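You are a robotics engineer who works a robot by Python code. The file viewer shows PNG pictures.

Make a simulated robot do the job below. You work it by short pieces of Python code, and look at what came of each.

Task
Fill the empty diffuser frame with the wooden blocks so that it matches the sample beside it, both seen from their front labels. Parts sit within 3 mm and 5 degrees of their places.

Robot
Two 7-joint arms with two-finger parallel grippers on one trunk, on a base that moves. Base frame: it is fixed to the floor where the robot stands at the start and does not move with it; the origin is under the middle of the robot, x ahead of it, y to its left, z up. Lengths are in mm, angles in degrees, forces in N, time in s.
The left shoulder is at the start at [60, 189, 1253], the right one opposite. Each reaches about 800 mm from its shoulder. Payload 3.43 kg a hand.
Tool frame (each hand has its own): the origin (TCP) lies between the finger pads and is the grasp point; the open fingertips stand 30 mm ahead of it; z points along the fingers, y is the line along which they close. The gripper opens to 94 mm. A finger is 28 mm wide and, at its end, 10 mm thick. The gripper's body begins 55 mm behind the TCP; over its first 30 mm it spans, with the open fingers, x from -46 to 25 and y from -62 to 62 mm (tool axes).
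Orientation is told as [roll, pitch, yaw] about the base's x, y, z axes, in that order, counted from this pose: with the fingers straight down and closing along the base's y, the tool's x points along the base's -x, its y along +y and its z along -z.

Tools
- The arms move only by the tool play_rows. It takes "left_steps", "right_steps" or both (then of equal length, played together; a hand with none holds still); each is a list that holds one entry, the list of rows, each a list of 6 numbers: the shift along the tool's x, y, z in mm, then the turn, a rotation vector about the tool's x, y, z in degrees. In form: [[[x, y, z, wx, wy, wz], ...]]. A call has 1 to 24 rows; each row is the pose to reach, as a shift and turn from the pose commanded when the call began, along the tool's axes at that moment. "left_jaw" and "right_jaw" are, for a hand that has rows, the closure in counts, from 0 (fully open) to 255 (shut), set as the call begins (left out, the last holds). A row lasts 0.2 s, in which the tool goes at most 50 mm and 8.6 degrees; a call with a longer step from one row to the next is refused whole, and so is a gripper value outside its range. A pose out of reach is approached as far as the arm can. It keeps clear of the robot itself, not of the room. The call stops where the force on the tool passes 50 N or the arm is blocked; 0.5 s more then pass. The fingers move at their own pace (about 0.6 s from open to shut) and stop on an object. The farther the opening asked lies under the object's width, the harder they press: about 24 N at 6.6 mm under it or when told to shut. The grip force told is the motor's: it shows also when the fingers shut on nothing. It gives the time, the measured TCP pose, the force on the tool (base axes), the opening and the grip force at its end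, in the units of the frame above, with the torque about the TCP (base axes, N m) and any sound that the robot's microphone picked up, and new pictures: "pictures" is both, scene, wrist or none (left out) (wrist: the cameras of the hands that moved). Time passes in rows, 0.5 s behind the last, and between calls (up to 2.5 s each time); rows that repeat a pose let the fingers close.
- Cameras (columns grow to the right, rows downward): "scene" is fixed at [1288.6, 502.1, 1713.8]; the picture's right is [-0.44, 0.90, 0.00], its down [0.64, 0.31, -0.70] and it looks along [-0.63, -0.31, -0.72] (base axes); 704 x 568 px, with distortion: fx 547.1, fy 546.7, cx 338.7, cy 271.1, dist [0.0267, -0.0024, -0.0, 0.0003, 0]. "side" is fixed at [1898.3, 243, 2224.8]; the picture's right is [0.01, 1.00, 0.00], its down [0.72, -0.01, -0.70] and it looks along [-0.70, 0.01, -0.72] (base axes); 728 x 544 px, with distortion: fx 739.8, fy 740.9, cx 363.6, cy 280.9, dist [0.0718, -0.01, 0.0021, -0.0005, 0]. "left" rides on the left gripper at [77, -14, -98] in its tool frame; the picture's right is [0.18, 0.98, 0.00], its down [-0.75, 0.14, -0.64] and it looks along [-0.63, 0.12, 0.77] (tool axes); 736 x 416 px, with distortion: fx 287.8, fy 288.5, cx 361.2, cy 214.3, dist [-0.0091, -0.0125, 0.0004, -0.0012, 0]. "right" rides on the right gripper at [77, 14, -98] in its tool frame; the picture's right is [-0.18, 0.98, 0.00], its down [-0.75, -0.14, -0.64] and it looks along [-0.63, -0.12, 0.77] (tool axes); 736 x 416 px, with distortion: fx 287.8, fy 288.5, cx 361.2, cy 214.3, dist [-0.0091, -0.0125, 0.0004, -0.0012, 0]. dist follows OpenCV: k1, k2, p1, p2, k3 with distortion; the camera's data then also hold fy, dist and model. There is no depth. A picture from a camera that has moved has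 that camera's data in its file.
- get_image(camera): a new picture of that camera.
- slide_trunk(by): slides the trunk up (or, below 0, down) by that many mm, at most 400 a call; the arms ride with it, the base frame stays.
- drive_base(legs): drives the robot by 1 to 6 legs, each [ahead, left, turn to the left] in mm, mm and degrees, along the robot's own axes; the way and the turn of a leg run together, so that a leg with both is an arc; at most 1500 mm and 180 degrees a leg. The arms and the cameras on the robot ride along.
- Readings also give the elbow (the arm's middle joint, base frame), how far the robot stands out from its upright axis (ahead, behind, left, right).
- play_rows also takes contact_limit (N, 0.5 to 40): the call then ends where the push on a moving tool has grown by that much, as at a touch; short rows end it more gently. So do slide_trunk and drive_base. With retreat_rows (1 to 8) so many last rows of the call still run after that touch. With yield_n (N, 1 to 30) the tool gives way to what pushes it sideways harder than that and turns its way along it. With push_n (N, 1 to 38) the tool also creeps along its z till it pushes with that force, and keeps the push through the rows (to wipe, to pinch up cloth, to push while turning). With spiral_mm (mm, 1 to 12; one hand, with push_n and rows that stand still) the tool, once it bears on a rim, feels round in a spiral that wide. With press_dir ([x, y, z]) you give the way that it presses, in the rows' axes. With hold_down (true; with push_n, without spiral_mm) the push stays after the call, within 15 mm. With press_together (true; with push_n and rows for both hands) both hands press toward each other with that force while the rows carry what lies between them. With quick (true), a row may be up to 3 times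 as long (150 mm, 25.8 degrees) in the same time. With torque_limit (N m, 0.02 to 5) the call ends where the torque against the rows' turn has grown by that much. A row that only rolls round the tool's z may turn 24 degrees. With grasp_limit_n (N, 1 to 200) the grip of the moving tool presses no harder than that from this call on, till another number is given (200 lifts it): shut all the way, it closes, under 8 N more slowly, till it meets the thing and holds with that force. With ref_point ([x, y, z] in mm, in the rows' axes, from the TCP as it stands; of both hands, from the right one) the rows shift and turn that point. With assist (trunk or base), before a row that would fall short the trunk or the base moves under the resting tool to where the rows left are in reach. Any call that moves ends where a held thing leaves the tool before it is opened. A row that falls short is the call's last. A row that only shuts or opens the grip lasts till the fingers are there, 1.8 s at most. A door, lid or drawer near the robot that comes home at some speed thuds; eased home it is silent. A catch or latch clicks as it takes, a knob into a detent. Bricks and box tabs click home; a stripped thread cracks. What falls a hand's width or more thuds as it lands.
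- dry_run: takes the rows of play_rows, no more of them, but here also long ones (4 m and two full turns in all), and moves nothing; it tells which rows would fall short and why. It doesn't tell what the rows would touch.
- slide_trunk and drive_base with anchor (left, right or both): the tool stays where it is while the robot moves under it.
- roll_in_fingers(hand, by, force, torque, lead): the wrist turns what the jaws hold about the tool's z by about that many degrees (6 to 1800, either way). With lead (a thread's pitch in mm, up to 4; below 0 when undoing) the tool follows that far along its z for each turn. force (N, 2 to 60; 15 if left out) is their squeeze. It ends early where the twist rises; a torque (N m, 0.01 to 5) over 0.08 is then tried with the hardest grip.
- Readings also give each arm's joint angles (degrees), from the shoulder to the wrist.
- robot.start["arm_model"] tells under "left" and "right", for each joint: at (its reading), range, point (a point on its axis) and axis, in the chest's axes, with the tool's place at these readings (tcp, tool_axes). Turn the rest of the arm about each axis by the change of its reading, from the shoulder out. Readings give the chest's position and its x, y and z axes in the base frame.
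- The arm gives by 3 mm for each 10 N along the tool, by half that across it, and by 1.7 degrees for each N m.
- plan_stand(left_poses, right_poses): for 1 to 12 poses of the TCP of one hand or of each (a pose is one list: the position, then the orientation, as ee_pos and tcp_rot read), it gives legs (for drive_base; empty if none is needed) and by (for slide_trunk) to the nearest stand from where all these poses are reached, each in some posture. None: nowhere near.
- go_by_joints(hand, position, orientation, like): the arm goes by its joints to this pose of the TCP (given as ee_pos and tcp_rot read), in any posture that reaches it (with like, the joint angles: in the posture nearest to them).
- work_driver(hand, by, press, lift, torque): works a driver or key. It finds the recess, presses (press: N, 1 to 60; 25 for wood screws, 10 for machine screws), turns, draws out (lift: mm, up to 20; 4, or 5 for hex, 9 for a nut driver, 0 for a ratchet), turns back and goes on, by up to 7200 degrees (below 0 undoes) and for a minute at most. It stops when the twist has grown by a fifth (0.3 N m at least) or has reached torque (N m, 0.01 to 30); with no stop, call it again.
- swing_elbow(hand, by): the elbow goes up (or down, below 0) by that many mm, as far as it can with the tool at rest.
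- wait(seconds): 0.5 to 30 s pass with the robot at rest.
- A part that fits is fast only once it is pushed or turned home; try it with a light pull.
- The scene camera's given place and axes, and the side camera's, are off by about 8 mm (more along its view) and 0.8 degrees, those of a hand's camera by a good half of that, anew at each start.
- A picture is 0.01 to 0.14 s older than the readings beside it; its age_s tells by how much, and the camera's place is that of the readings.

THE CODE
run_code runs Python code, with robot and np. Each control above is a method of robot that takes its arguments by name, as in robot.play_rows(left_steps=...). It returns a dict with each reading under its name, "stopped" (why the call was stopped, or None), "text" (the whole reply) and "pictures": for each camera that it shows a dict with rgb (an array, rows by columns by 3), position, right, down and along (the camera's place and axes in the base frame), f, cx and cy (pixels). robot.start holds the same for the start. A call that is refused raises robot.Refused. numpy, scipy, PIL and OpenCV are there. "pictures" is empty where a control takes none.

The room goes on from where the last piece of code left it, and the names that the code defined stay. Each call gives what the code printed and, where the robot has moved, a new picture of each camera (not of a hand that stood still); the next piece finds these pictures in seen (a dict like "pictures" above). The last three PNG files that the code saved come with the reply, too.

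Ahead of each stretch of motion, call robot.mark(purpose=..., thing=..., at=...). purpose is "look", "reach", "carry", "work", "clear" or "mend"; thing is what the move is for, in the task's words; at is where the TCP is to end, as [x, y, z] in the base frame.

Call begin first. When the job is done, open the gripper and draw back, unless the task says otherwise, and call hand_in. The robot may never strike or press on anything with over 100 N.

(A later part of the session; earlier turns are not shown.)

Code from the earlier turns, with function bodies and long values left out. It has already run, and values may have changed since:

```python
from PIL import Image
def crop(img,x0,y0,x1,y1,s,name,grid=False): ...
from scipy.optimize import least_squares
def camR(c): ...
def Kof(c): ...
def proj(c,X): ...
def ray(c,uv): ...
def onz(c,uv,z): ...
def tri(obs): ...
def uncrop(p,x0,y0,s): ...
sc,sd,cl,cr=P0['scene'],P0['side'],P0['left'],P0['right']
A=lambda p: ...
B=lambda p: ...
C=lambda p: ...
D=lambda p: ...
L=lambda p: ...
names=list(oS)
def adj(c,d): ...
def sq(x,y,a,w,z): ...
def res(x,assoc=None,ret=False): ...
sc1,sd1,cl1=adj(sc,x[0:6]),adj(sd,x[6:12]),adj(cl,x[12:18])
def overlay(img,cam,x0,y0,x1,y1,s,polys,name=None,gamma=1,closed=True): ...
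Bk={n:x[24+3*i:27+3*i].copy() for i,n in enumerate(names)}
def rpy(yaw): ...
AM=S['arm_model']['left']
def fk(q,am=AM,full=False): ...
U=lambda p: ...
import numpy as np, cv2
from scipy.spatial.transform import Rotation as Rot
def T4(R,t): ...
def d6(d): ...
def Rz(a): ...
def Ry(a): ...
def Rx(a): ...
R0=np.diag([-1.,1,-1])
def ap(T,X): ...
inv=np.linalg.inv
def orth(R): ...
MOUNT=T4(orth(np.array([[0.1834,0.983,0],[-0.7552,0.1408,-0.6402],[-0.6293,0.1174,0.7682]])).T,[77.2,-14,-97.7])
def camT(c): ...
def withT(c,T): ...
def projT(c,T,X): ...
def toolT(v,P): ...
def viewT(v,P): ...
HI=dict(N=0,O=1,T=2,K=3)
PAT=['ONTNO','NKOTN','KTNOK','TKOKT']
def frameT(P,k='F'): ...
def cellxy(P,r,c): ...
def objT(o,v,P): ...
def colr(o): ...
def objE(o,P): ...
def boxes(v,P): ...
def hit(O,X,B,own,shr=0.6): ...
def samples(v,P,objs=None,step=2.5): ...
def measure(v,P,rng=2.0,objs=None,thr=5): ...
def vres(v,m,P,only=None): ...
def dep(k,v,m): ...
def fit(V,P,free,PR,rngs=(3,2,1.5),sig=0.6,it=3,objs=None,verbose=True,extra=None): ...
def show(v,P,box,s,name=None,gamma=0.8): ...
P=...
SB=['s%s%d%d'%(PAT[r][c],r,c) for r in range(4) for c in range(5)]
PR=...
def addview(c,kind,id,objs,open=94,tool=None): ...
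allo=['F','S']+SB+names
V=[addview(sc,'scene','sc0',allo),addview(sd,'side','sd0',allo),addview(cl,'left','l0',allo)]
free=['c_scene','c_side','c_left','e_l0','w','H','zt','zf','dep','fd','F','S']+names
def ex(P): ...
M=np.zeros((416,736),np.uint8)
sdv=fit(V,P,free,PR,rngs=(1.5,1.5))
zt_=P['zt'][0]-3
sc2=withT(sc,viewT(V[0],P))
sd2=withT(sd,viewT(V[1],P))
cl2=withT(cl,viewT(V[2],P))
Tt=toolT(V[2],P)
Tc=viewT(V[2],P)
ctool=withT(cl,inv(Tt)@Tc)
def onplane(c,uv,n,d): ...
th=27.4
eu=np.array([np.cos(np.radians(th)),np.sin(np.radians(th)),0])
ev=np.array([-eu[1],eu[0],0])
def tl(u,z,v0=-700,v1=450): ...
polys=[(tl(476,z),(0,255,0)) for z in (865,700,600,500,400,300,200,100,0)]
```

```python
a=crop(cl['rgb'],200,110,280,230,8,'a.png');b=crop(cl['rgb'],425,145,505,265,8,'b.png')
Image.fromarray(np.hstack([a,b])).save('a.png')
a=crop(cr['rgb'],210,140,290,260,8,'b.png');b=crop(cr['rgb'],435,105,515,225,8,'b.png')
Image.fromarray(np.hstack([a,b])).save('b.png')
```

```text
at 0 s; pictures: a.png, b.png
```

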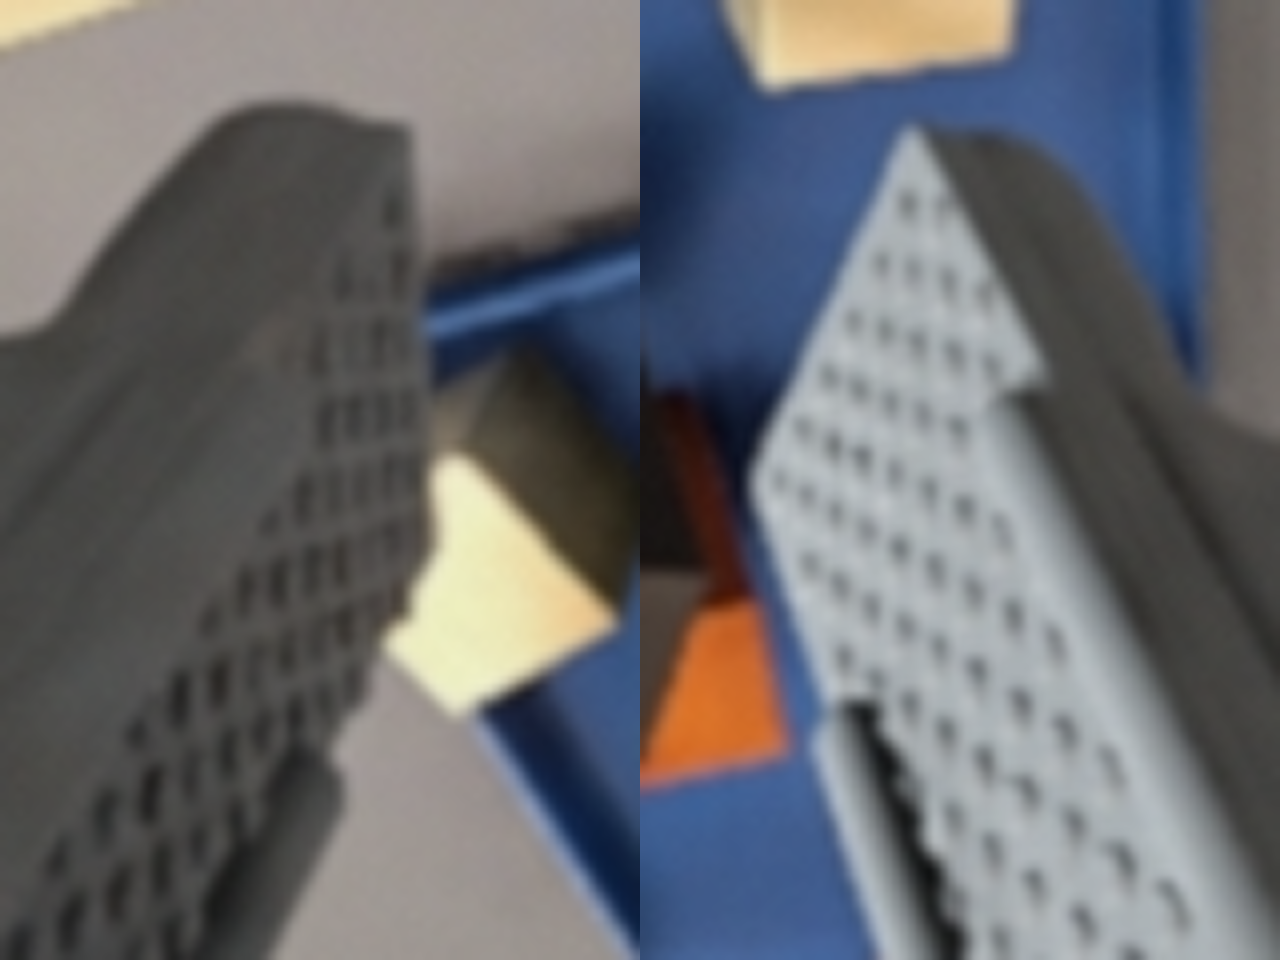

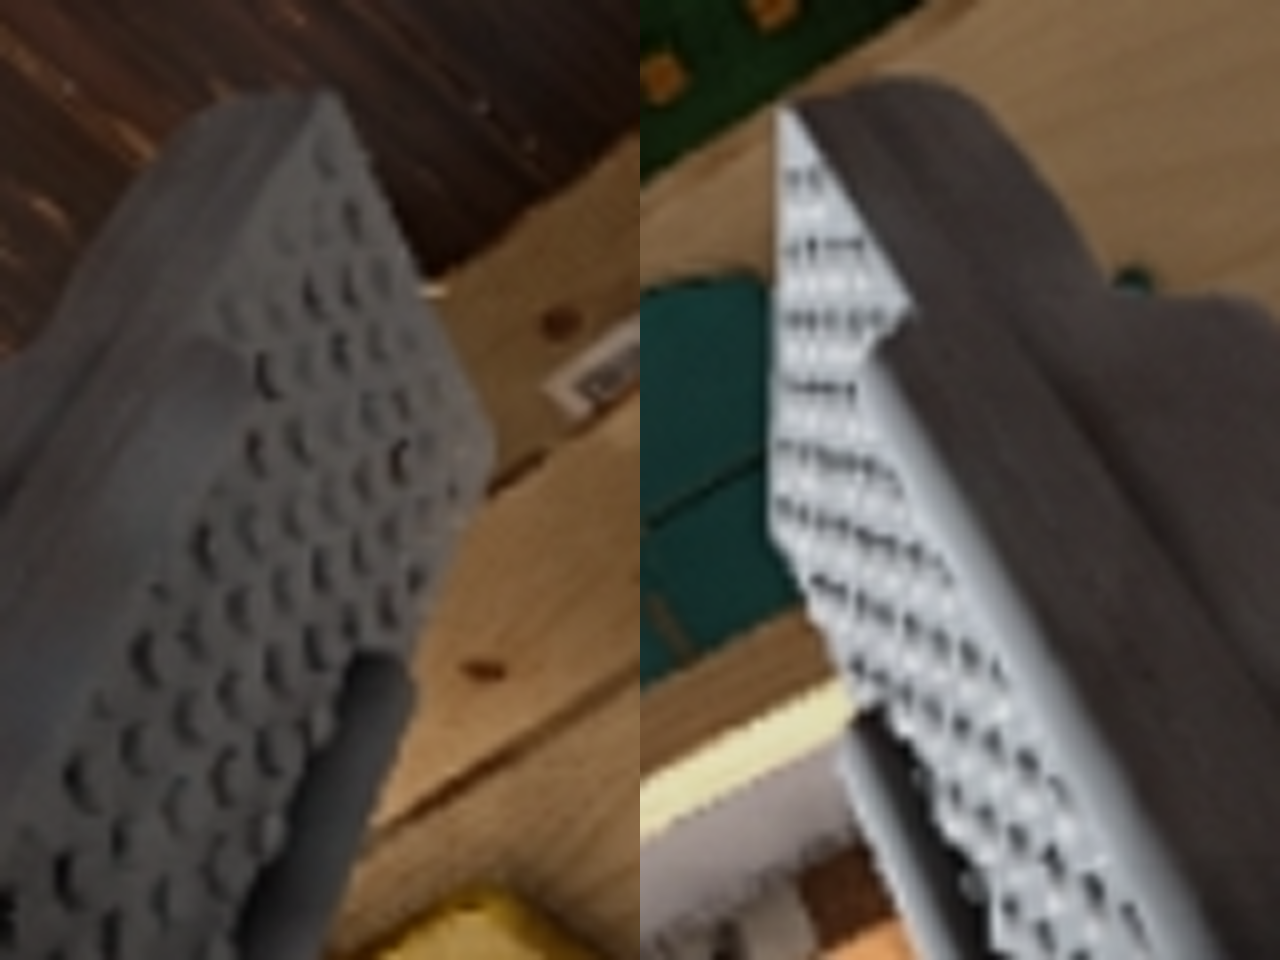

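```python
uL=np.r_[uncrop([(411,126),(438,545)],200,110,8),uncrop([(272,122),(108,482)],425,145,8)]
uR=np.r_[uncrop([(331,90),(497,452)],210,140,8),uncrop([(139,104),(130,532)],435,105,8)]
MOUNTR=T4(orth(np.array([[-0.1834,0.983,0],[-0.7552,-0.1408,-0.6402],[-0.6293,-0.1174,0.7682]])).T,[77.2,14,-97.7])
def tips(g,a,z): return np.array([[a,-g,z],[-a,-g,z],[a,g,z],[-a,g,z]])
def rf(x):
    X=tips(*x[12:15])
    return np.r_[(projT(cl,MOUNT@d6(x[:6]),X)-uL).ravel()/0.4,(projT(cr,MOUNTR@d6(x[6:12]),X)-uR).ravel()/0.4,x[:3]/3,x[3:6]/.35,x[6:9]/3,x[9:12]/.35,(x[12]-48)/3,(x[13]-14)/1,(x[14]-30)/1]
s=least_squares(rf,np.r_[np.zeros(12),47,14,30]);print(s.x,s.fun[:16]*0.4,np.sqrt(np.diag(inv(s.jac.T@s.jac))))
print((MOUNT@d6(s.x[:6]))[:3,3])
fing=s.x.copy()
LO=np.array(AM['range'])[:,0];HI_=np.array(AM['range'])[:,1]
def toolR(psi,tilt=0): return Rz(psi)@Ry(-tilt)@R0     # tilt>0: fingers point away from the hand camera's side
def ik(pos,R,stand,zc=1252.3,q0=None):
    Tb=T4(Rz(stand[2]),[stand[0],stand[1],zc]);p=ap(inv(Tb),pos);Rr=Tb[:3,:3].T@R
    az=np.degrees(np.arctan2(p[1]-188,p[0]-59));ps=np.degrees(np.arctan2(-Rr[0,1],Rr[1,1]))
    if q0 is None: q0=np.clip([az,60,0,75,0,45,(ps-az+180)%360-180],LO+2,HI_-2)
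    def f(q):
        T,Rt=fk(q);return np.r_[T-p,Rot.from_matrix(Rt@Rr.T).as_rotvec()*300]
    s=least_squares(f,q0,bounds=(LO+1,HI_-1),max_nfev=60,xtol=1e-4,ftol=1e-5);return np.linalg.norm(s.fun),s.x
def standof(phi,u,v): 
    p=eu*u+ev*v;return np.array([p[0],p[1],th-phi])
zt=P['zt'][0]
for st in (standof(62,183,0),standof(62,183,-20),standof(68,190,15)):
    print('stand',st)
    for n in ('O5','N5','O4','N4','K5','K4','N2','N1','T1','K1'):
        b=P[n];ps=b[2];z=zt+P['H'][HI[n[0]]]+10;o=[]
        for tl_ in (0,5,10,15,20):
            R=toolR(ps,tl_);tip=np.array([b[0],b[1],z-30])
            o.append([round(ik(tip-30*R[:,2]+[0,0,dz],R,st,1300)[0]) for dz in(0,110)])
            if max(o[-1])==0:break
        print(n,o,ik(tip-30*R[:,2],R,st,1300)[1].round(0))
    for r,c,h in((3,0,90),(2,0,115),(0,0,65),(3,1,115)):
        p=ap(frameT(P),[*cellxy(P,r,c),h]);print(r,c,[round(ik(p+[0,0,dz],toolR(29.6),st,1300)[0]) for dz in(0,100)])
```

```text
[ 2.96  0.67  2.86 -0.23  0.02  0.27  4.5   5.63 -0.45 -0.11  0.15 -0.65 49.95 14.43 30.24] [ 0.08 -0.34  0.06  0.25 -0.2   0.01  0.09  0.14 -0.13  0.08  0.09  0.22  0.13  0.29 -0.05 -0.56] [0.88 0.98 1.99 0.31 0.3  0.12 0.9  1.01 2.03 0.31 0.3  0.13 0.73 0.22 0.97]
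[ 75.44 -10.66 -95.93]
stand [162.47  84.22 -34.6 ]
O5 [[46, 47], [27, 25], [9, 4], [0, 2], [0, 0]] [86. 83.  7. 41.  3. 29. -7.]
N5 [[29, 27], [10, 6], [17, 2], [0, 0]] [81. 83. 14. 34.  3. 34. -9.]
O4 [[15, 20], [0, 0]] [ 91. 100. -23.  47.  -2.  51.  14.]
N4 [[0, 0]] [ 72.  98. -17.  49.  -0.  50.   3.]
K5 [[0, 5], [0, 0]] [65. 69.  1. 69.  1. 36. -4.]
K4 [[1, 8], [0, 0]] [96. 66.  3. 73. -0. 33.  0.]
N2 [[2, 0], [20, 0], [0, 0]] [ 122.   58.   18.  102.  103.    9. -171.]
N1 [[1, 0], [0, 0]] [ 69.  53.  33. 125.   1. -35.   6.]
T1 [[0, 1], [2, 2], [0, 0]] [ 87.  45.  26. 132.  -3. -33.  -8.]
K1 [[0, 0]] [103.  38.  24. 122.   1.  -4.  -2.]
3 0 [0, 7]
2 0 [0, 0]
0 0 [0, 0]
3 1 [0, 0]
stand [171.67  66.46 -34.6 ]
O5 [[52, 52], [33, 31], [16, 10], [0, 4], [0, 5]] [ 88.  87.   3.  37.   4.  33. -10.]
N5 [[34, 31], [15, 10], [4, 7], [0, 0]] [ 83.  88.   6.  37.   4.  35. -12.]
O4 [[22, 26], [2, 4], [4, 0], [0, 0]] [92. 84. -4. 57. -6. 29. 17.]
N4 [[0, 1], [0, 3], [0, 0]] [ 74.  95. -25.  73.  -1.  28.   2.]
K5 [[3, 6], [0, 0]] [67. 70. -1. 69.  1. 36. -7.]
K4 [[6, 2], [1, 0], [0, 0]] [98. 66.  1. 77.  1. 26. -2.]
N2 [[3, 0], [17, 0], [0, 0]] [ 123.   58.   20.   96.   78.   10. -147.]
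N1 [[0, 0]] [ 76.  59.  20. 129.   0. -28.   0.]
T1 [[0, 1], [1, 5], [1, 0], [0, 9], [0, 2]] [ 95.  61.   9. 146.  -8. -55. -14.]
K1 [[0, 0]] [106.  23.  48. 103.  -1.   5.  -3.]
3 0 [9, 0]
2 0 [0, 0]
0 0 [3, 0]
3 1 [0, 0]
stand [161.78 100.76 -40.6 ]
O5 [[41, 42], [22, 21], [4, 0], [10, 2], [0, 0]] [93. 84.  1. 49.  4. 26. -9.]
N5 [[24, 22], [5, 1], [0, 1], [0, 0]] [ 88.  83.   7.  46.   4.  29. -11.]
O4 [[11, 16], [0, 3], [8, 0], [0, 0]] [97. 78.  3. 60. -8. 25. 19.]
N4 [[0, 0]] [78. 87.  2. 44. -0. 47.  3.]
K5 [[0, 0]] [71. 70.  4. 62. -0. 44. -4.]
K4 [[2, 1], [0, 0]] [103.  65.   4.  74.   0.  32.  -1.]
N2 [[1, 0], [20, 0], [8, 8], [23, 23], [39, 39]] [ 128.   44.   46.   86.  103.   15. -170.]
N1 [[2, 0], [1, 0], [0, 0]] [ 77.  54.  38. 126.   1. -47.   4.]
T1 [[0, 0]] [ 93.  40.  29. 124.   0. -14. -12.]
K1 [[0, 0]] [112.  43.  15. 128.   1.  -6.  -4.]
3 0 [0, 2]
2 0 [0, 5]
0 0 [0, 0]
3 1 [1, 0]
at 0 s; pictures: none, as the robot has not moved
```

```python
def exF(P): return (projT(cl,MOUNT@d6(P['c_left']),tips(*P['fg']))-uL).ravel()/0.4
P['fg']=fing[12:15].copy();PR['fg']=(fing[12:15].copy(),np.array([0.9,0.3,1.0]))
free=free+['fg']
st=standof(62,183,-15);d=st[:2]-[1.7,-2.9];t=np.radians(st[2])
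Vm=np.array([[np.sin(t)/t,-(1-np.cos(t))/t],[(1-np.cos(t))/t,np.sin(t)/t]]);leg=[*np.linalg.solve(Vm,d),st[2]]
print(st,leg)
hp=ap(T4(Rz(st[2]),[st[0],st[1],0]),[321.5,437,1182])
robot.mark(purpose='reach',thing='wooden blocks',at=[float(a) for a in hp])
r=robot.drive_base(legs=[[float(a) for a in leg]]);print(r['text'])
if r['stopped'] is None:
    r=robot.slide_trunk(by=50);print(r['text'])
```

```text
[169.37  70.9  -34.6 ] [np.float64(140.2633261547596), np.float64(122.17042190486865), np.float64(-34.6)]
clock: 2.5
left_ee_pos: [680.1, 244.8, 1132.6]
left_tcp_rot: [-0.1, 0.2, -34.9]
left_contact_force: [0.9, 0.4, 0.2]
left_wrist_torque: [0.03, -0.01, 0.02]
left_opening: 94.0
left_gripper_force: 0.1
left_joint angles: [43.0, 16.7, 14.2, 109.1, 0.0, 40.2, -43.0]
left_elbow: [480.1, 220.0, 1522.8]
right_ee_pos: [372.6, -210.1, 1121.1]
right_tcp_rot: [-0.1, 0.2, -34.9]
right_contact_force: [-0.4, -0.3, 0.1]
right_wrist_torque: [-0.03, 0.0, 0.0]
right_opening: 93.9
right_gripper_force: 0.0
right_joint angles: [-15.1, 5.8, 18.0, 125.7, -0.1, 30.5, 15.2]
right_elbow: [213.6, -155.5, 1541.3]
trunk travel left (down, up): [-825.0, 165.0]
robot x, y, heading: [169.8, 71.3, -34.8]
stands out: [381.0, 253.0, 496.0, 268.0]
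chest position: [169.8, 73.4, 1252.1]
chest axes: [[0.8212, -0.5706, -0.0016], [0.5706, 0.8212, -0.0011], [0.0019, 0.0, 1.0]]
clock: 3.7
left_ee_pos: [679.4, 245.4, 1181.7]
left_tcp_rot: [-0.1, 0.2, -34.9]
left_contact_force: [-0.8, 0.4, 0.3]
left_wrist_torque: [0.0, 0.02, -0.02]
left_opening: 94.0
left_gripper_force: 0.0
left_joint angles: [43.0, 16.7, 14.1, 109.2, 0.0, 40.1, -43.0]
left_elbow: [479.2, 217.2, 1573.7]
right_ee_pos: [372.2, -209.4, 1170.5]
right_tcp_rot: [-0.1, 0.1, -34.9]
right_contact_force: [-0.7, -1.4, -0.7]
right_wrist_torque: [0.01, 0.01, 0.01]
right_opening: 93.9
right_gripper_force: 0.0
right_joint angles: [-15.1, 5.9, 17.9, 125.8, -0.1, 30.5, 15.1]
right_elbow: [216.1, -154.3, 1593.3]
trunk travel left (down, up): [-875.0, 115.0]
robot x, y, heading: [169.8, 71.3, -34.8]
stands out: [381.0, 253.0, 496.0, 268.0]
chest position: [168.2, 74.4, 1303.1]
chest axes: [[0.8213, -0.5705, -0.0013], [0.5705, 0.8213, -0.0011], [0.0017, 0.0001, 1.0]]
at 4 s; pictures: scene, right, left, side
```

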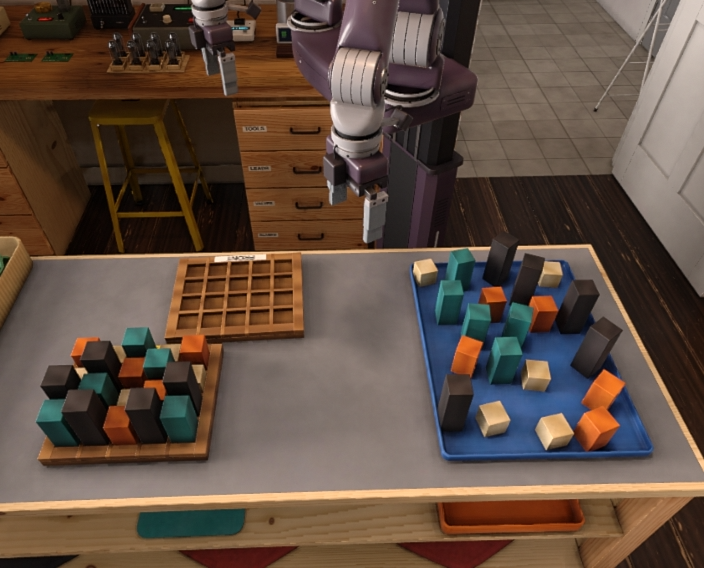

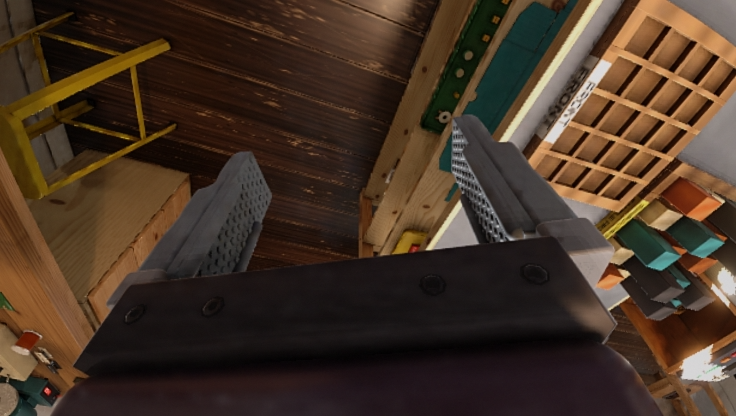

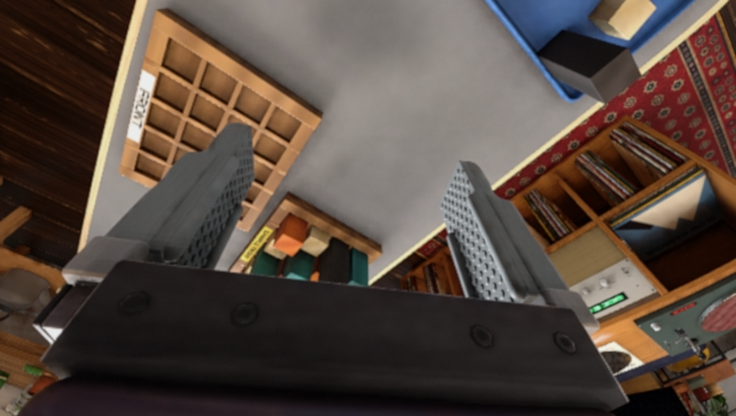

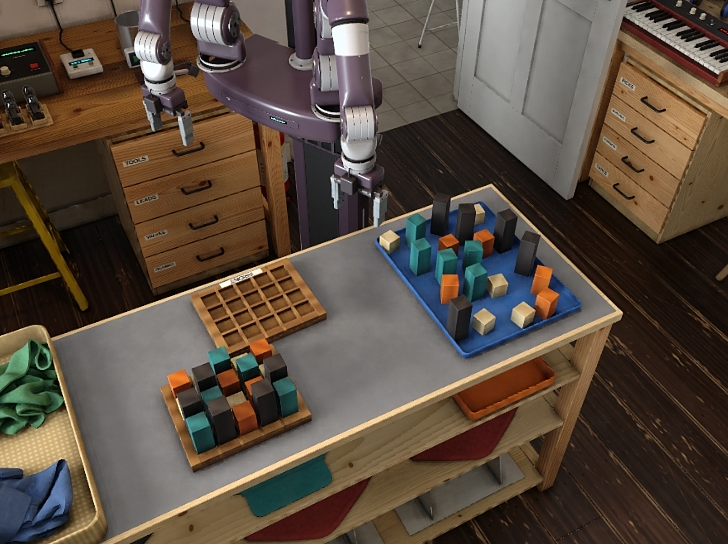

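```python
last=r
stand=np.array(r['robot x, y, heading'],float)
V.append(addview(seen['left'],'left','l1',allo));free.append('e_l1')
P['c_left']=fing[:6].copy()
fit(V[2:3],P,['e_l0'],{'e_l0':(np.zeros(6),np.array([5,5,5,.5,.5,.5]))},rngs=(5,4,3,2));print(P['e_l0'])
fit(V[3:4],P,['e_l1'],{'e_l1':(np.zeros(6),np.array([5,5,5,.5,.5,.5]))},rngs=(6,4,3,2));print(P['e_l1'])
sdv=fit(V,P,free,PR,rngs=(2,1.5,1.5),extra=exF)
for k in free:
    if k not in names or k in('N1','N4','O5'): print(k,P[k],sdv[k])
show(V[3],P,(100,0,400,290),4,'a.png')
c=crop(seen['left']['rgb'],220,190,320,290,8,'b.png');c2=crop(seen['right']['rgb'],580,170,680,270,8,'c.png')
Image.fromarray(np.hstack([c[::-1,::-1],c2[::-1,::-1]])).save('b.png')
a=crop(seen['scene']['rgb'],310,90,430,250,5,'c.png');b=crop(seen['side']['rgb'],120,20,240,180,5,'c.png');Image.fromarray(np.hstack([a,b])).save('c.png')
```

```text
l0 882 med|r| 0.22; 
[ 1.49 -4.16  0.09  0.13  0.37 -0.14]
l1 1074 med|r| 0.20; 
[-2.71 -2.95 -0.78  0.14  0.48 -0.14]
sc0 2553 med|r| 0.16; sd0 1947 med|r| 0.13; l0 866 med|r| 0.22; l1 1064 med|r| 0.18; 
c_scene [ 7.42 -3.75 -2.79 -0.04  0.35  0.46] [1.6  1.52 1.86 0.04 0.07 0.07]
c_side [-0.71 -2.01  2.5  -0.66  0.16 -0.13] [2.35 1.91 3.25 0.04 0.07 0.07]
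c_left [3.   1.86 2.73 0.21 0.01 0.28] [0.26 0.65 1.49 0.08 0.09 0.07]
e_l0 [-0.01  0.07  0.25  0.01 -0.02 -0.  ] [0.48 0.46 0.39 0.07 0.08 0.07]
w [37.41] [0.08]
H [ 39.5   64.54  89.31 114.49] [0.2  0.23 0.26 0.29]
zt [869.04] [1.71]
zf [889.81] [1.69]
dep [9.89] [0.22]
fd [46.06 38.76 38.59 39.25] [0.09 0.1  0.1  0.11]
F [697.78  -1.08  29.5 ] [0.98 0.85 0.09]
S [976.53 -23.59  27.1 ] [1.33 1.12 0.09]
N1 [481.13 326.11  41.74] [0.85 0.46 0.87]
N4 [756.31 539.18  39.73] [1.14 0.69 0.41]
O5 [710.79 692.69  46.68] [1.26 0.83 0.53]
fg [50.09 14.33 30.26] [0.5  0.16 0.95]
e_l1 [-0.09 -0.06 -0.22  0.01  0.06 -0.01] [0.47 0.45 0.39 0.07 0.08 0.07]
at 4 s; pictures: a.png, b.png, c.png
```

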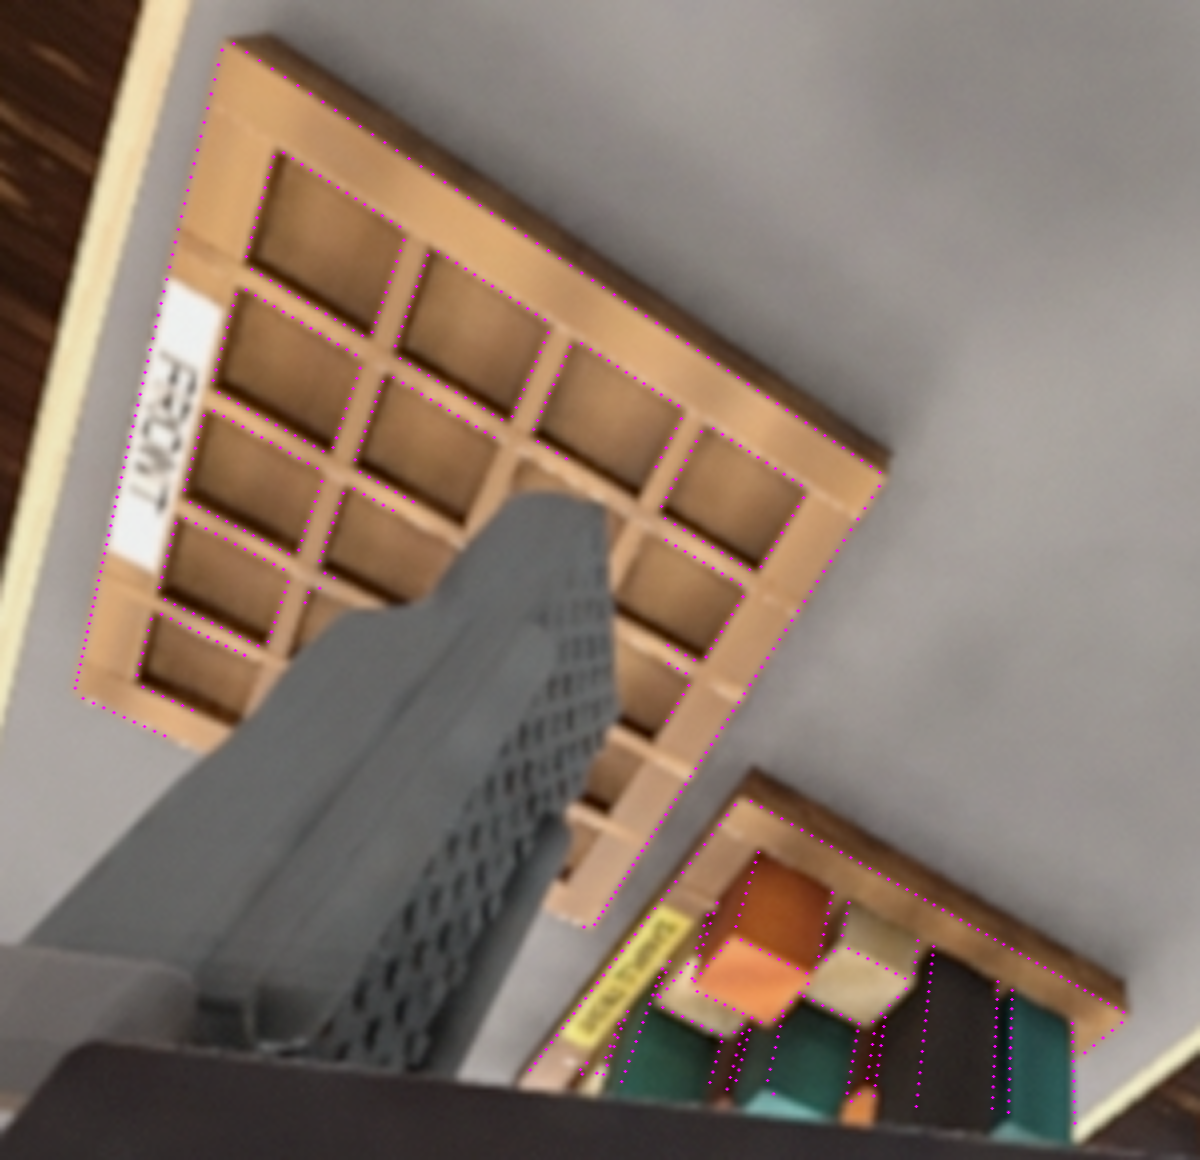

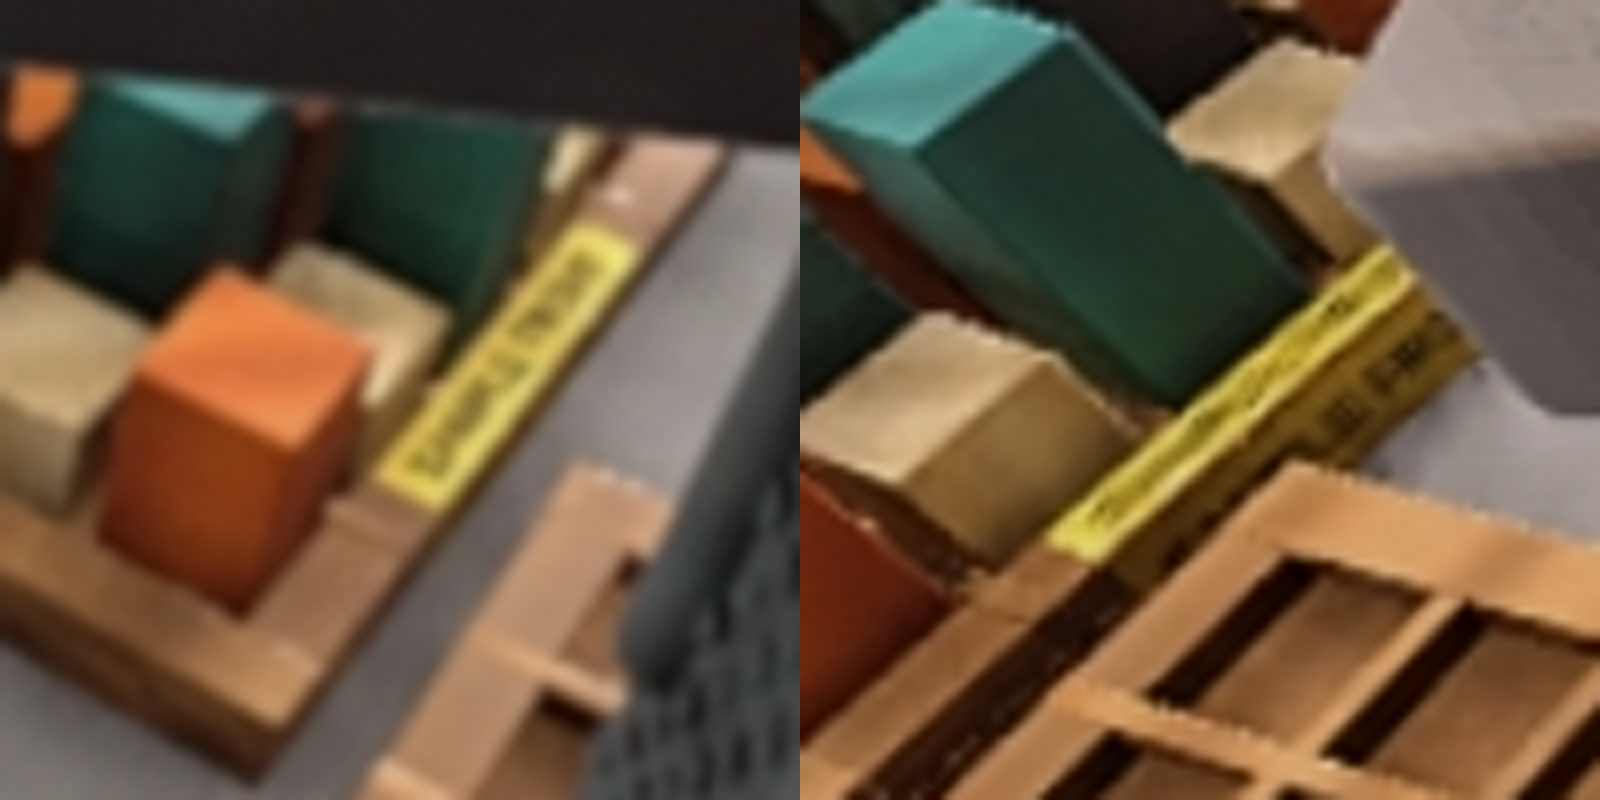

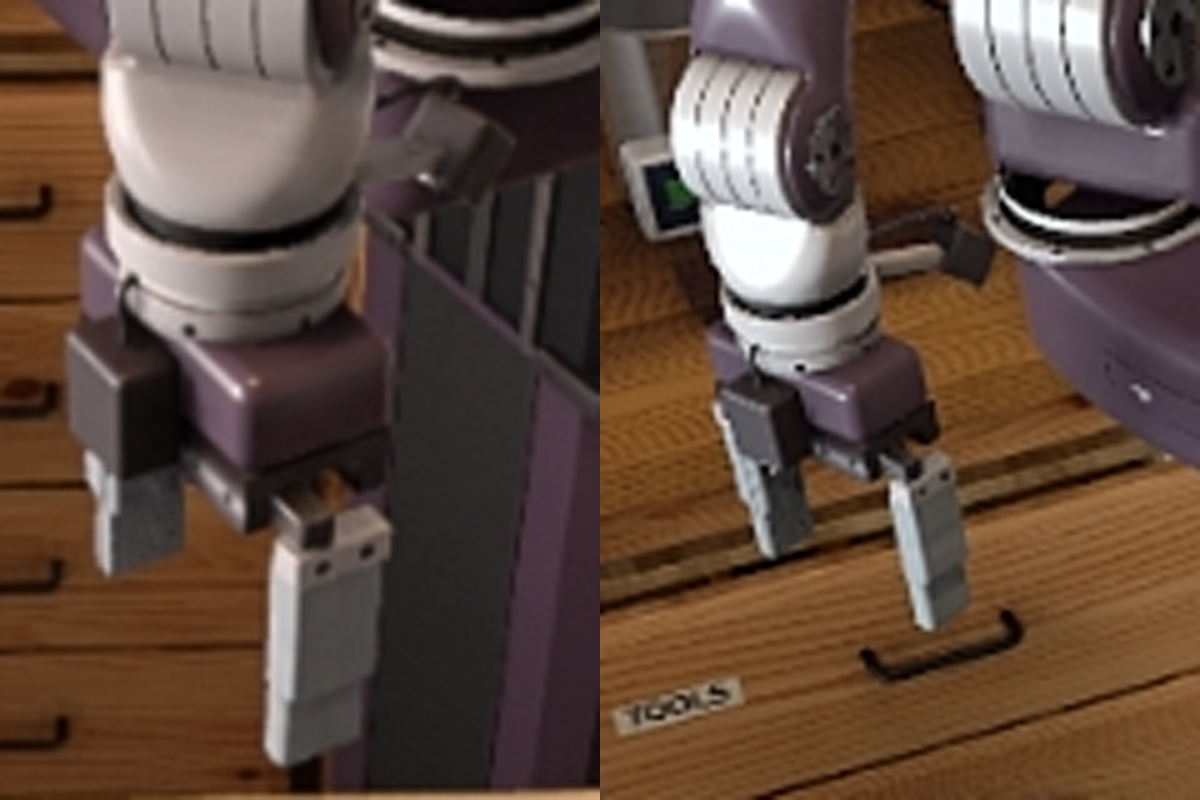

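```python
src2=r'''
def gboxes(o):
    g=o/2;B=[]
    for s in(1,-1):
        for nm,xx,y1,z0,z1 in(('tip',14.5,12.5,5,30.5),('fin',16,19,-42,5),('car',17,22,-58,-42)):
            y=sorted([s*g,s*(g+y1)]);B.append((nm,np.array([-xx,y[0],z0]),np.array([xx,y[1],z1])))
    B+=[('body',np.array([-46,-62,-85.]),np.array([25,62,-55.])),('up',np.array([-50,-65,-220.]),np.array([45,65,-85.])),('cam',np.array([60,-35,-130.]),np.array([105,8,-86.]))]
    return B
def sat(Ta,la,ha,Tb,lb,hb):
    ca=ap(Ta,(la+ha)/2);cb=ap(Tb,(lb+hb)/2);A=Ta[:3,:3].T;Bm=Tb[:3,:3].T
    ea=(ha-la)/2;eb=(hb-lb)/2;d=cb-ca
    far=np.linalg.norm(d)-np.linalg.norm(ea)-np.linalg.norm(eb)
    if far>30: return far
    X=np.cross(A[:,None],Bm[None]).reshape(9,3);n=np.linalg.norm(X,axis=1);ax=np.r_[A,Bm,X[n>1e-3]/n[n>1e-3,None]]
    return (np.abs(ax@d)-np.abs(ax@A.T)@ea-np.abs(ax@Bm.T)@eb).max()
def obst(objs):
    return [b for b in boxes(dict(objs=objs,kind='x'),P)]
def clear(Tt,o,OB,held=None,allv=False):
    G=[(nm,Tt,lo,hi) for nm,lo,hi in gboxes(o)]
    if held is not None:
        w=P['w'][0]/2;G.append(('blk',Tt@held[1],np.array([-w,-w,0]),np.array([w,w,P['H'][HI[held[0]]]])))
    res=[]
    for b in OB:
        if np.linalg.norm(b[1][:2,3]-Tt[:2,3])>(330 if b[0] in 'FS' else 200): continue
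        res.append(min((sat(g[1],g[2],g[3],b[1],b[2],b[3]),b[0],g[0]) for g in G))
    res.sort()
    if allv: return res
    return res[0] if res else (99,'','')
def graspT(n,psi,tilt=0,depth=19.5,dx=0):
    b=P[n];R=toolR(psi,tilt);top=P['zt'][0]+P['H'][HI[n[0]]]
    tip=np.array([b[0],b[1],top-depth])+Rz(psi)@[dx,0,0]
    return T4(R,tip-30*R[:,2])
'''
exec(src2);open('lib2.py','w').write(src2)
sc2=withT(sc,viewT(V[0],P));sd2=withT(sd,viewT(V[1],P));cl2=withT(cl,viewT(V[2],P));cl3=withT(cl,viewT(V[3],P))
print('rim',tri([(sc2,C((655,164))),(sd2,D((575,110))),(cl2,L((1035,88)))]),tri([(sc2,C((182,940))),(sd2,D((503,878))),(cl3,(572,99))]))
for n in names:
    others=[m for m in names if m!=n and HI[m[0]]>=HI[n[0]]];OB=obst(others);o=[]
    a=P[n][2]
    for k in(-2,-1,0,1):
        c=clear(graspT(n,a+90*k),47,OB,allv=True)[:2]
        o.append('%4.0f: '%(a+90*k)+' '.join('%3.0f %s/%s'%x for x in c))
    print(n,P[n][:2].round(),' | '.join(o))
```

```text
rim (array([311.86, 583.54, 881.15]), [array([0.2, 0.1]), array([-0.1, -0.1]), array([-0.3,  0. ])]) (array([846.81, 488.98, 878.35]), [array([0.3, 0.9]), array([ 0.1, -0.7]), array([-1.1,  0.4])])
N1 [481. 326.] -138:   2 T1/fin  36 T2/fin |  -48:  16 T1/body  26 T2/body |   42:   2 T1/fin  34 T2/up |  132:  16 T1/body  26 T2/body
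T1 [471. 393.] -139:  19 K1/fin  36 T2/body |  -49:  22 T2/fin  35 K2/tip |   41:  19 K1/fin  32 K2/body |  131:  22 T2/fin  35 K2/tip
K1 [417. 461.] -112:  36 K2/fin  93 K3/body |  -22:   5 K2/fin  68 K3/tip |   68:  36 K2/fin  77 K3/body |  158:   5 K2/fin  68 K3/tip
K2 [457. 523.] -176:   8 K1/fin  29 K3/fin |  -86:  20 K1/fin  36 K3/fin |    4:   8 K1/fin  29 K3/fin |   94:  20 K1/fin  36 K3/fin
N2 [375. 562.] -161:  20 K2/body  21 K1/up |  -71:  -5 K2/body  31 K1/tip |   19:  -0 K2/body  21 K1/up |  109:  16 K2/body  22 K1/cam
K3 [483. 621.] -153:  31 K2/body  37 K4/body |  -63:  26 K4/fin  31 K2/body |   27:  32 K2/fin  39 K4/fin |  117:  26 K4/fin  40 K2/body
T2 [563. 400.] -153:  23 T3/fin  31 T1/fin |  -63:   7 T3/fin  20 T1/fin |   27:  23 T3/fin  31 T1/fin |  117:   7 T3/fin  20 T1/fin
O1 [523. 475.] -151:  10 K2/car  23 T2/fin |  -61:   1 T4/fin  10 T3/fin |   29:  10 K2/car  23 T2/fin |  119:   1 T4/fin  10 T3/fin
O2 [504. 567.] -151:  -3 K3/fin  10 T4/fin |  -61:  -4 K2/fin  16 K3/body |   29:  -3 K3/fin  10 T4/fin |  119:  -4 K2/fin  16 K3/body
T3 [600. 462.] -162:  10 T4/fin  20 T2/fin |  -72:  10 T2/fin  14 T5/fin |   18:  10 T4/fin  20 T2/fin |  108:  10 T2/fin  14 T5/fin
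T4 [568. 531.] -175:  11 T3/fin  32 T5/fin |  -85:  17 T5/fin  31 K3/fin |    5:  11 T3/fin  30 K2/body |   95:  17 T5/fin  31 K3/fin
K4 [566. 666.] -118:  38 K3/fin  83 K2/body |  -28:  32 K3/fin  76 K2/tip |   62:  36 K3/body  99 K2/body |  152:  32 K3/fin  76 K2/tip
O3 [663. 466.] -180:  -4 T5/fin  24 T3/fin |  -90:  -2 T3/fin  21 T5/fin |    0:  -4 T5/fin  24 T3/fin |   90:  -2 T3/fin  21 T5/fin
T5 [653. 528.] -152:  34 T4/fin  34 T3/tip |  -62:  14 T3/fin  20 T4/fin |   28:  31 T4/body  32 T3/body |  118:  14 T3/fin  20 T4/fin
N3 [639. 587.] -161:  -4 T5/fin  11 K4/body |  -71:  16 T4/body  16 T5/body |   19:  -4 T5/fin  21 K4/up |  109:  16 T4/body  16 T5/body
O4 [636. 695.] -111:   5 O5/fin  16 K4/body |  -21:  16 K4/body  31 O5/tip |   69:   5 O5/fin  16 K4/body |  159:  16 K4/body  31 O5/tip
K5 [780. 475.] -155:  |  -65:  |   25:  |  115: 
N4 [756. 539.] -140:  -9 K5/body  21 T5/body |  -50:  -5 K5/body  16 T5/body |   40:  -9 K5/body  27 N5/fin |  130:  16 T5/body  16 K5/body
N5 [735. 636.] -141:  -4 O5/fin  27 N4/fin |  -51:  25 O5/fin  33 K5/body |   39:  -4 O5/fin  27 N4/fin |  129:  25 O5/fin  33 T5/body
O5 [711. 693.] -133:  10 O4/fin  42 K4/fin |  -43:  21 O4/fin  35 K4/fin |   47:  10 O4/fin  42 K4/fin |  137:  21 O4/fin  30 K4/body
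at 4 s; pictures: none, as the robot has not moved
```

```python
src3=r'''
from scipy.spatial.transform import Slerp
def readT(r): return T4(Rot.from_euler('xyz',r['left_tcp_rot'],degrees=True).as_matrix()@R0,r['left_ee_pos'])
def pose6(T): return np.r_[T[:3,3],Rot.from_matrix(T[:3,:3]@R0).as_euler('xyz',degrees=True)]
def rel6(Ta,Tb):
    T=inv(Ta)@Tb;return np.r_[T[:3,3],np.degrees(Rot.from_matrix(T[:3,:3]).as_rotvec())]
def psitilt(T):
    R=T[:3,:3];ps=np.degrees(np.arctan2(-R[0,1],R[1,1]));z=Rz(-ps)@R[:,2];return ps,np.degrees(np.arctan2(z[0],-z[2]))
def curve(Ta,Tb,up,dn,zc,via=None,rad=70,N=400):
    """straight up by `up`, round corner, cruise (at zc), round corner, straight down by `dn`"""
    a,b=Ta[:3,3],Tb[:3,3];ez=np.array([0,0,1.])
    za,zb=zc if np.ndim(zc) else (zc,zc)
    A_=np.r_[a[:2],max(za,a[2]+up)];B_=np.r_[b[:2],max(zb,b[2]+dn)]
    W=[A_]+([np.r_[via,(A_[2]+B_[2])/2]] if via is not None else [])+[B_]
    t=np.linspace(0,1,60)[:,None];bez=lambda p,q,r:(1-t)**2*p+2*t*(1-t)*q+t*t*r
    u=lambda d:d/np.linalg.norm(d)
    la=np.linalg.norm(W[1]-A_);lb=np.linalg.norm(W[-2]-B_)
    a2=A_+u(W[1]-A_)*min(rad,la*.45);b2=B_+u(W[-2]-B_)*min(rad,lb*.45)
    pts=[a[None],bez(a+ez*up,A_,a2)]
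    if via is not None: pts.append(bez(a2,W[1],b2))
    pts+=[bez(b2,B_,b+ez*dn),b[None]]
    pts=np.vstack(pts);dl=np.linalg.norm(np.diff(pts,axis=0),axis=1);s=np.r_[0,np.cumsum(dl+1e-9)]
    S_=np.linspace(0,s[-1],N);X=np.stack([np.interp(S_,s,pts[:,k]) for k in range(3)],1)
    f=np.clip((S_-up)/max(s[-1]-up-dn,1e-6),0,1);f=0.5*f+0.5*f*f*(3-2*f)
    pa,_=psitilt(Ta);pb,_=psitilt(Tb)
    pa=(pa+150)%360-150;pb=(pb+150)%360-150
    Ra=Rz(-pa)@Ta[:3,:3];Rb=Rz(-pb)@Tb[:3,:3];sl=Slerp([0,1],Rot.from_matrix([Ra,Rb]))(f).as_matrix()
    return [T4(Rz(pa+(pb-pa)*f[i])@sl[i],X[i]) for i in range(N)]
def timed(Ts,vmax=47,wmax=8.2,acc=17,v0=6,v1=4,slow=None):
    X=np.array([T[:3,3] for T in Ts]);dl=np.linalg.norm(np.diff(X,axis=0),axis=1)
    Rr=Rot.from_matrix([T[:3,:3] for T in Ts]);da=np.degrees((Rr[:-1].inv()*Rr[1:]).magnitude())
    ds=np.maximum(dl,da*vmax/wmax)+1e-9;s=np.r_[0,np.cumsum(ds)];m=(s[1:]+s[:-1])/2
    v=np.minimum(vmax,np.minimum(np.sqrt(v0**2+2*acc*m),np.sqrt(v1**2+2*acc*0.7*(s[-1]-m))))
    if slow: v=np.minimum(v,np.sqrt(slow[1]**2+2*acc*np.maximum(0,s[-1]-slow[0]-m)))
    tt=np.r_[0,np.cumsum(ds/v)];n=int(np.ceil(tt[-1]));out=[]
    for x in np.interp(np.arange(1,n+1)*tt[-1]/n,tt,np.arange(len(Ts))):
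        i=min(int(x),len(Ts)-2);out.append(Ts[i]@d6(rel6(Ts[i],Ts[i+1])*(x-i)))
    return out
def rowsof(Ts): return [[round(float(a),3) for a in rel6(ST['C'],T)] for T in Ts]
def dense(T0,Ts,k=4):
    out=[];p=T0
    for T in Ts:
        d=rel6(p,T);out+=[p@d6(d*(j+1)/k) for j in range(k)];p=T
    return out
def pathclear(T0,Ts,o,objs,held=None):
    OB=obst(objs);return [clear(T,o,OB,held) for T in dense(T0,Ts,3)]
def jaw(o): return int(round(255*(1-o/94)))
def play(Ts,pictures='wrist',**kw):
    r=robot.play_rows(left_steps=[rowsof(Ts)],pictures=pictures,**kw)
    M=readT(r);ST['r']=r
    if 'left' in r['pictures']: ST['Mc']=camT(r['pictures']['left'])@inv(MOUNT)
    else: ST['Mc']=M
    ST['M']=M;ST['C']=Ts[-1].copy() if r['stopped'] is None else ST['Mc'].copy()
    print('t %.1f'%r['clock'],'stop:',r['stopped'],'| at',pose6(M),'| err',pose6(ST['Mc'])-pose6(Ts[-1]),'| F',r['left_contact_force'],'open',r['left_opening'],r['left_gripper_force'])
    for l in r['text'].split('\n'):
        if not l.startswith(('clock','left_','right_','trunk','robot x','stands','chest')): print('   >',l)
    return r
'''
exec(src3);open('lib3.py','w').write(src3)
print(pose6(readT(last)),pose6(camT(seen['left'])@inv(MOUNT)))
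for i in range(3):
    g=robot.get_image(camera='left');print(pose6(camT(g['pictures']['left'])@inv(MOUNT)),g['text'][:200])
Tq,Rq=fk(last['left_joint angles']);Tch=T4(np.array(last['chest axes']).T,last['chest position']);print(pose6(Tch@T4(Rq,Tq)))
ST=dict(C=camT(seen['left'])@inv(MOUNT),tray=list(names),placed=[])
G=graspT('N1',P['N1'][2]-90);Hv=G.copy();Hv[2,3]+=45
Ts=timed(curve(ST['C'],Hv,0,20,(ST['C'][2,3],1090)))
print(len(Ts),min(pathclear(ST['C'],Ts,50,ST['tray'])))
print(robot.dry_run(left_steps=[rowsof(Ts+[G])])['text'])
for T in Ts: print(pose6(T))
```

```text
[ 679.4  245.4 1181.7   -0.1    0.2  -34.9] [ 679.9   244.45 1181.43   -0.16    0.02  -34.79]
[ 679.9   244.45 1181.43   -0.16    0.02  -34.79] taken
[ 679.9   244.45 1181.43   -0.16    0.02  -34.79] taken
[ 679.9   244.45 1181.43   -0.16    0.02  -34.79] taken
[ 676.7   246.06 1184.08   -0.08    0.09  -34.78]
10 (np.float64(22.11616968741066), 'T1', 'fin')
every row is in reach
[ 667.61  249.5  1175.78   -0.15    0.02  -35.13]
[ 640.99  260.44 1163.53   -0.14    0.02  -36.12]
[ 602.43  276.28 1145.8    -0.12    0.02  -38.02]
[ 562.61  292.63 1127.48   -0.09    0.01  -40.34]
[ 523.78  308.59 1107.1    -0.06    0.01  -42.78]
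[ 496.49  319.79 1071.39   -0.04    0.01  -45.1 ]
[ 484.35  324.78 1029.06   -0.02    0.    -46.95]
[481.32 326.03 995.73  -0.     0.   -47.99]
[481.13 326.11 974.     0.     0.   -48.26]
[481.13 326.11 964.05   0.     0.   -48.26]
at 4 s; pictures: scene, side
```

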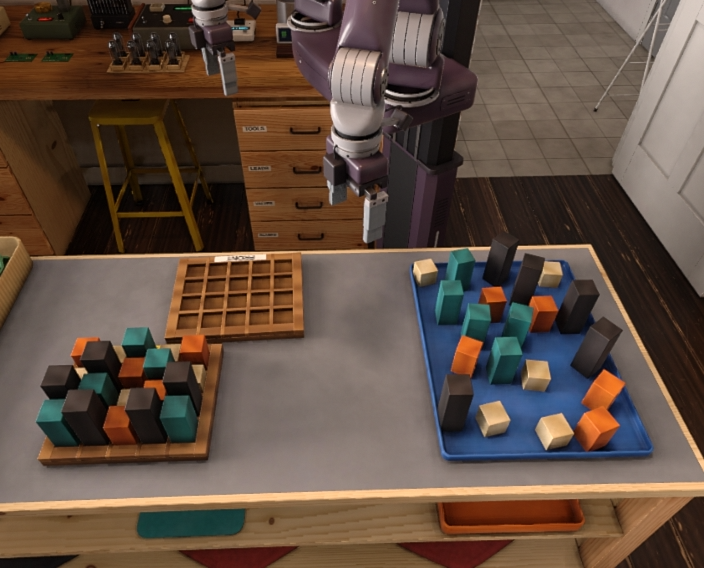

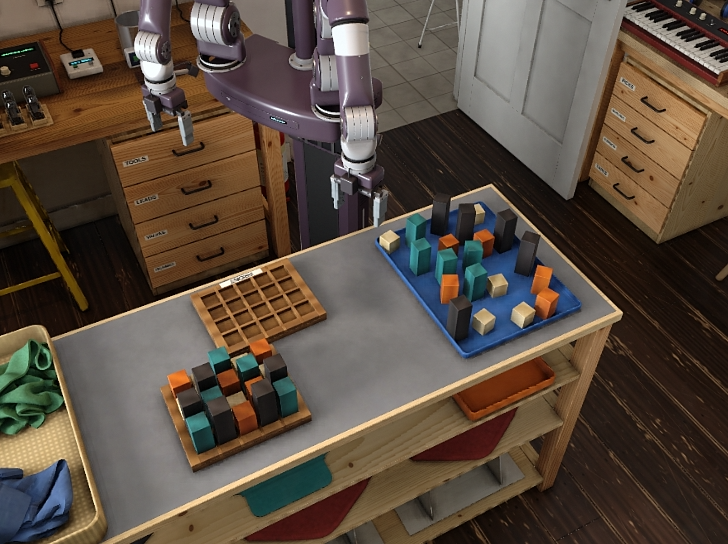

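```python
def mark(p,thing,T): robot.mark(purpose=p,thing=thing,at=[round(float(a),1) for a in T[:3,3]])
mark('reach','wooden block (plain, shortest)',G)
r=play(Ts,left_jaw=jaw(48))
print(r['text'])
def newview(r,id,extra=()):
    v=addview(r['pictures']['left'],'left',id,['F','S']+SB+ST['tray']+ST['placed']+list(extra),open=r['left_opening'])
    v['read']=readT(r);return v
v=newview(r,'l2')
LOOSE=(np.zeros(6),np.array([3,3,3,.3,.3,.3]))
fit([v],P,['e_l2'],{'e_l2':LOOSE},rngs=(5,3,2));print(P['e_l2'])
show(v,P,(0,0,736,416),2,'a.png');
```

```text
t 6.2 stop: None | at [479.4 329.  965.    0.1   0.2 -48. ] | err [-2.63  3.63  1.    0.23  0.01  0.32] | F [-0.1, -0.4, 1.1] open 48.4 0.1
   > left joints allow a turn about the tool's z of: [80.0, -260.0]
clock: 6.2
left_ee_pos: [479.4, 329.0, 965.0]
left_tcp_rot: [0.1, 0.2, -48.0]
left_contact_force: [-0.1, -0.4, 1.1]
left_wrist_torque: [-0.04, -0.02, -0.01]
left_opening: 48.4
left_gripper_force: 0.1
left_joint angles: [75.4, 31.4, 45.5, 119.2, 0.3, -16.3, -89.0]
left_elbow: [509.2, 354.4, 1442.0]
right_ee_pos: [372.1, -209.2, 1171.7]
right_tcp_rot: [-0.1, 0.1, -34.9]
right_contact_force: [0.9, -0.2, -0.1]
right_wrist_torque: [0.0, -0.03, -0.01]
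right_opening: 93.9
right_gripper_force: 0.2
right_joint angles: [-15.1, 5.9, 17.9, 125.8, -0.1, 30.5, 15.1]
right_elbow: [216.1, -154.3, 1593.3]
left joints allow a turn about the tool's z of: [80.0, -260.0]
trunk travel left (down, up): [-875.0, 115.0]
robot x, y, heading: [169.8, 71.3, -34.8]
stands out: [380.0, 253.0, 494.0, 268.0]
chest position: [168.8, 76.0, 1304.0]
chest axes: [[0.8213, -0.5705, -0.0005], [0.5705, 0.8213, -0.0012], [0.0011, 0.0007, 1.0]]
l2 834 med|r| 0.46; 
[-3.12 -0.85  0.98  0.06  0.12 -0.49]
at 6 s; pictures: scene, left, side, a.png
```

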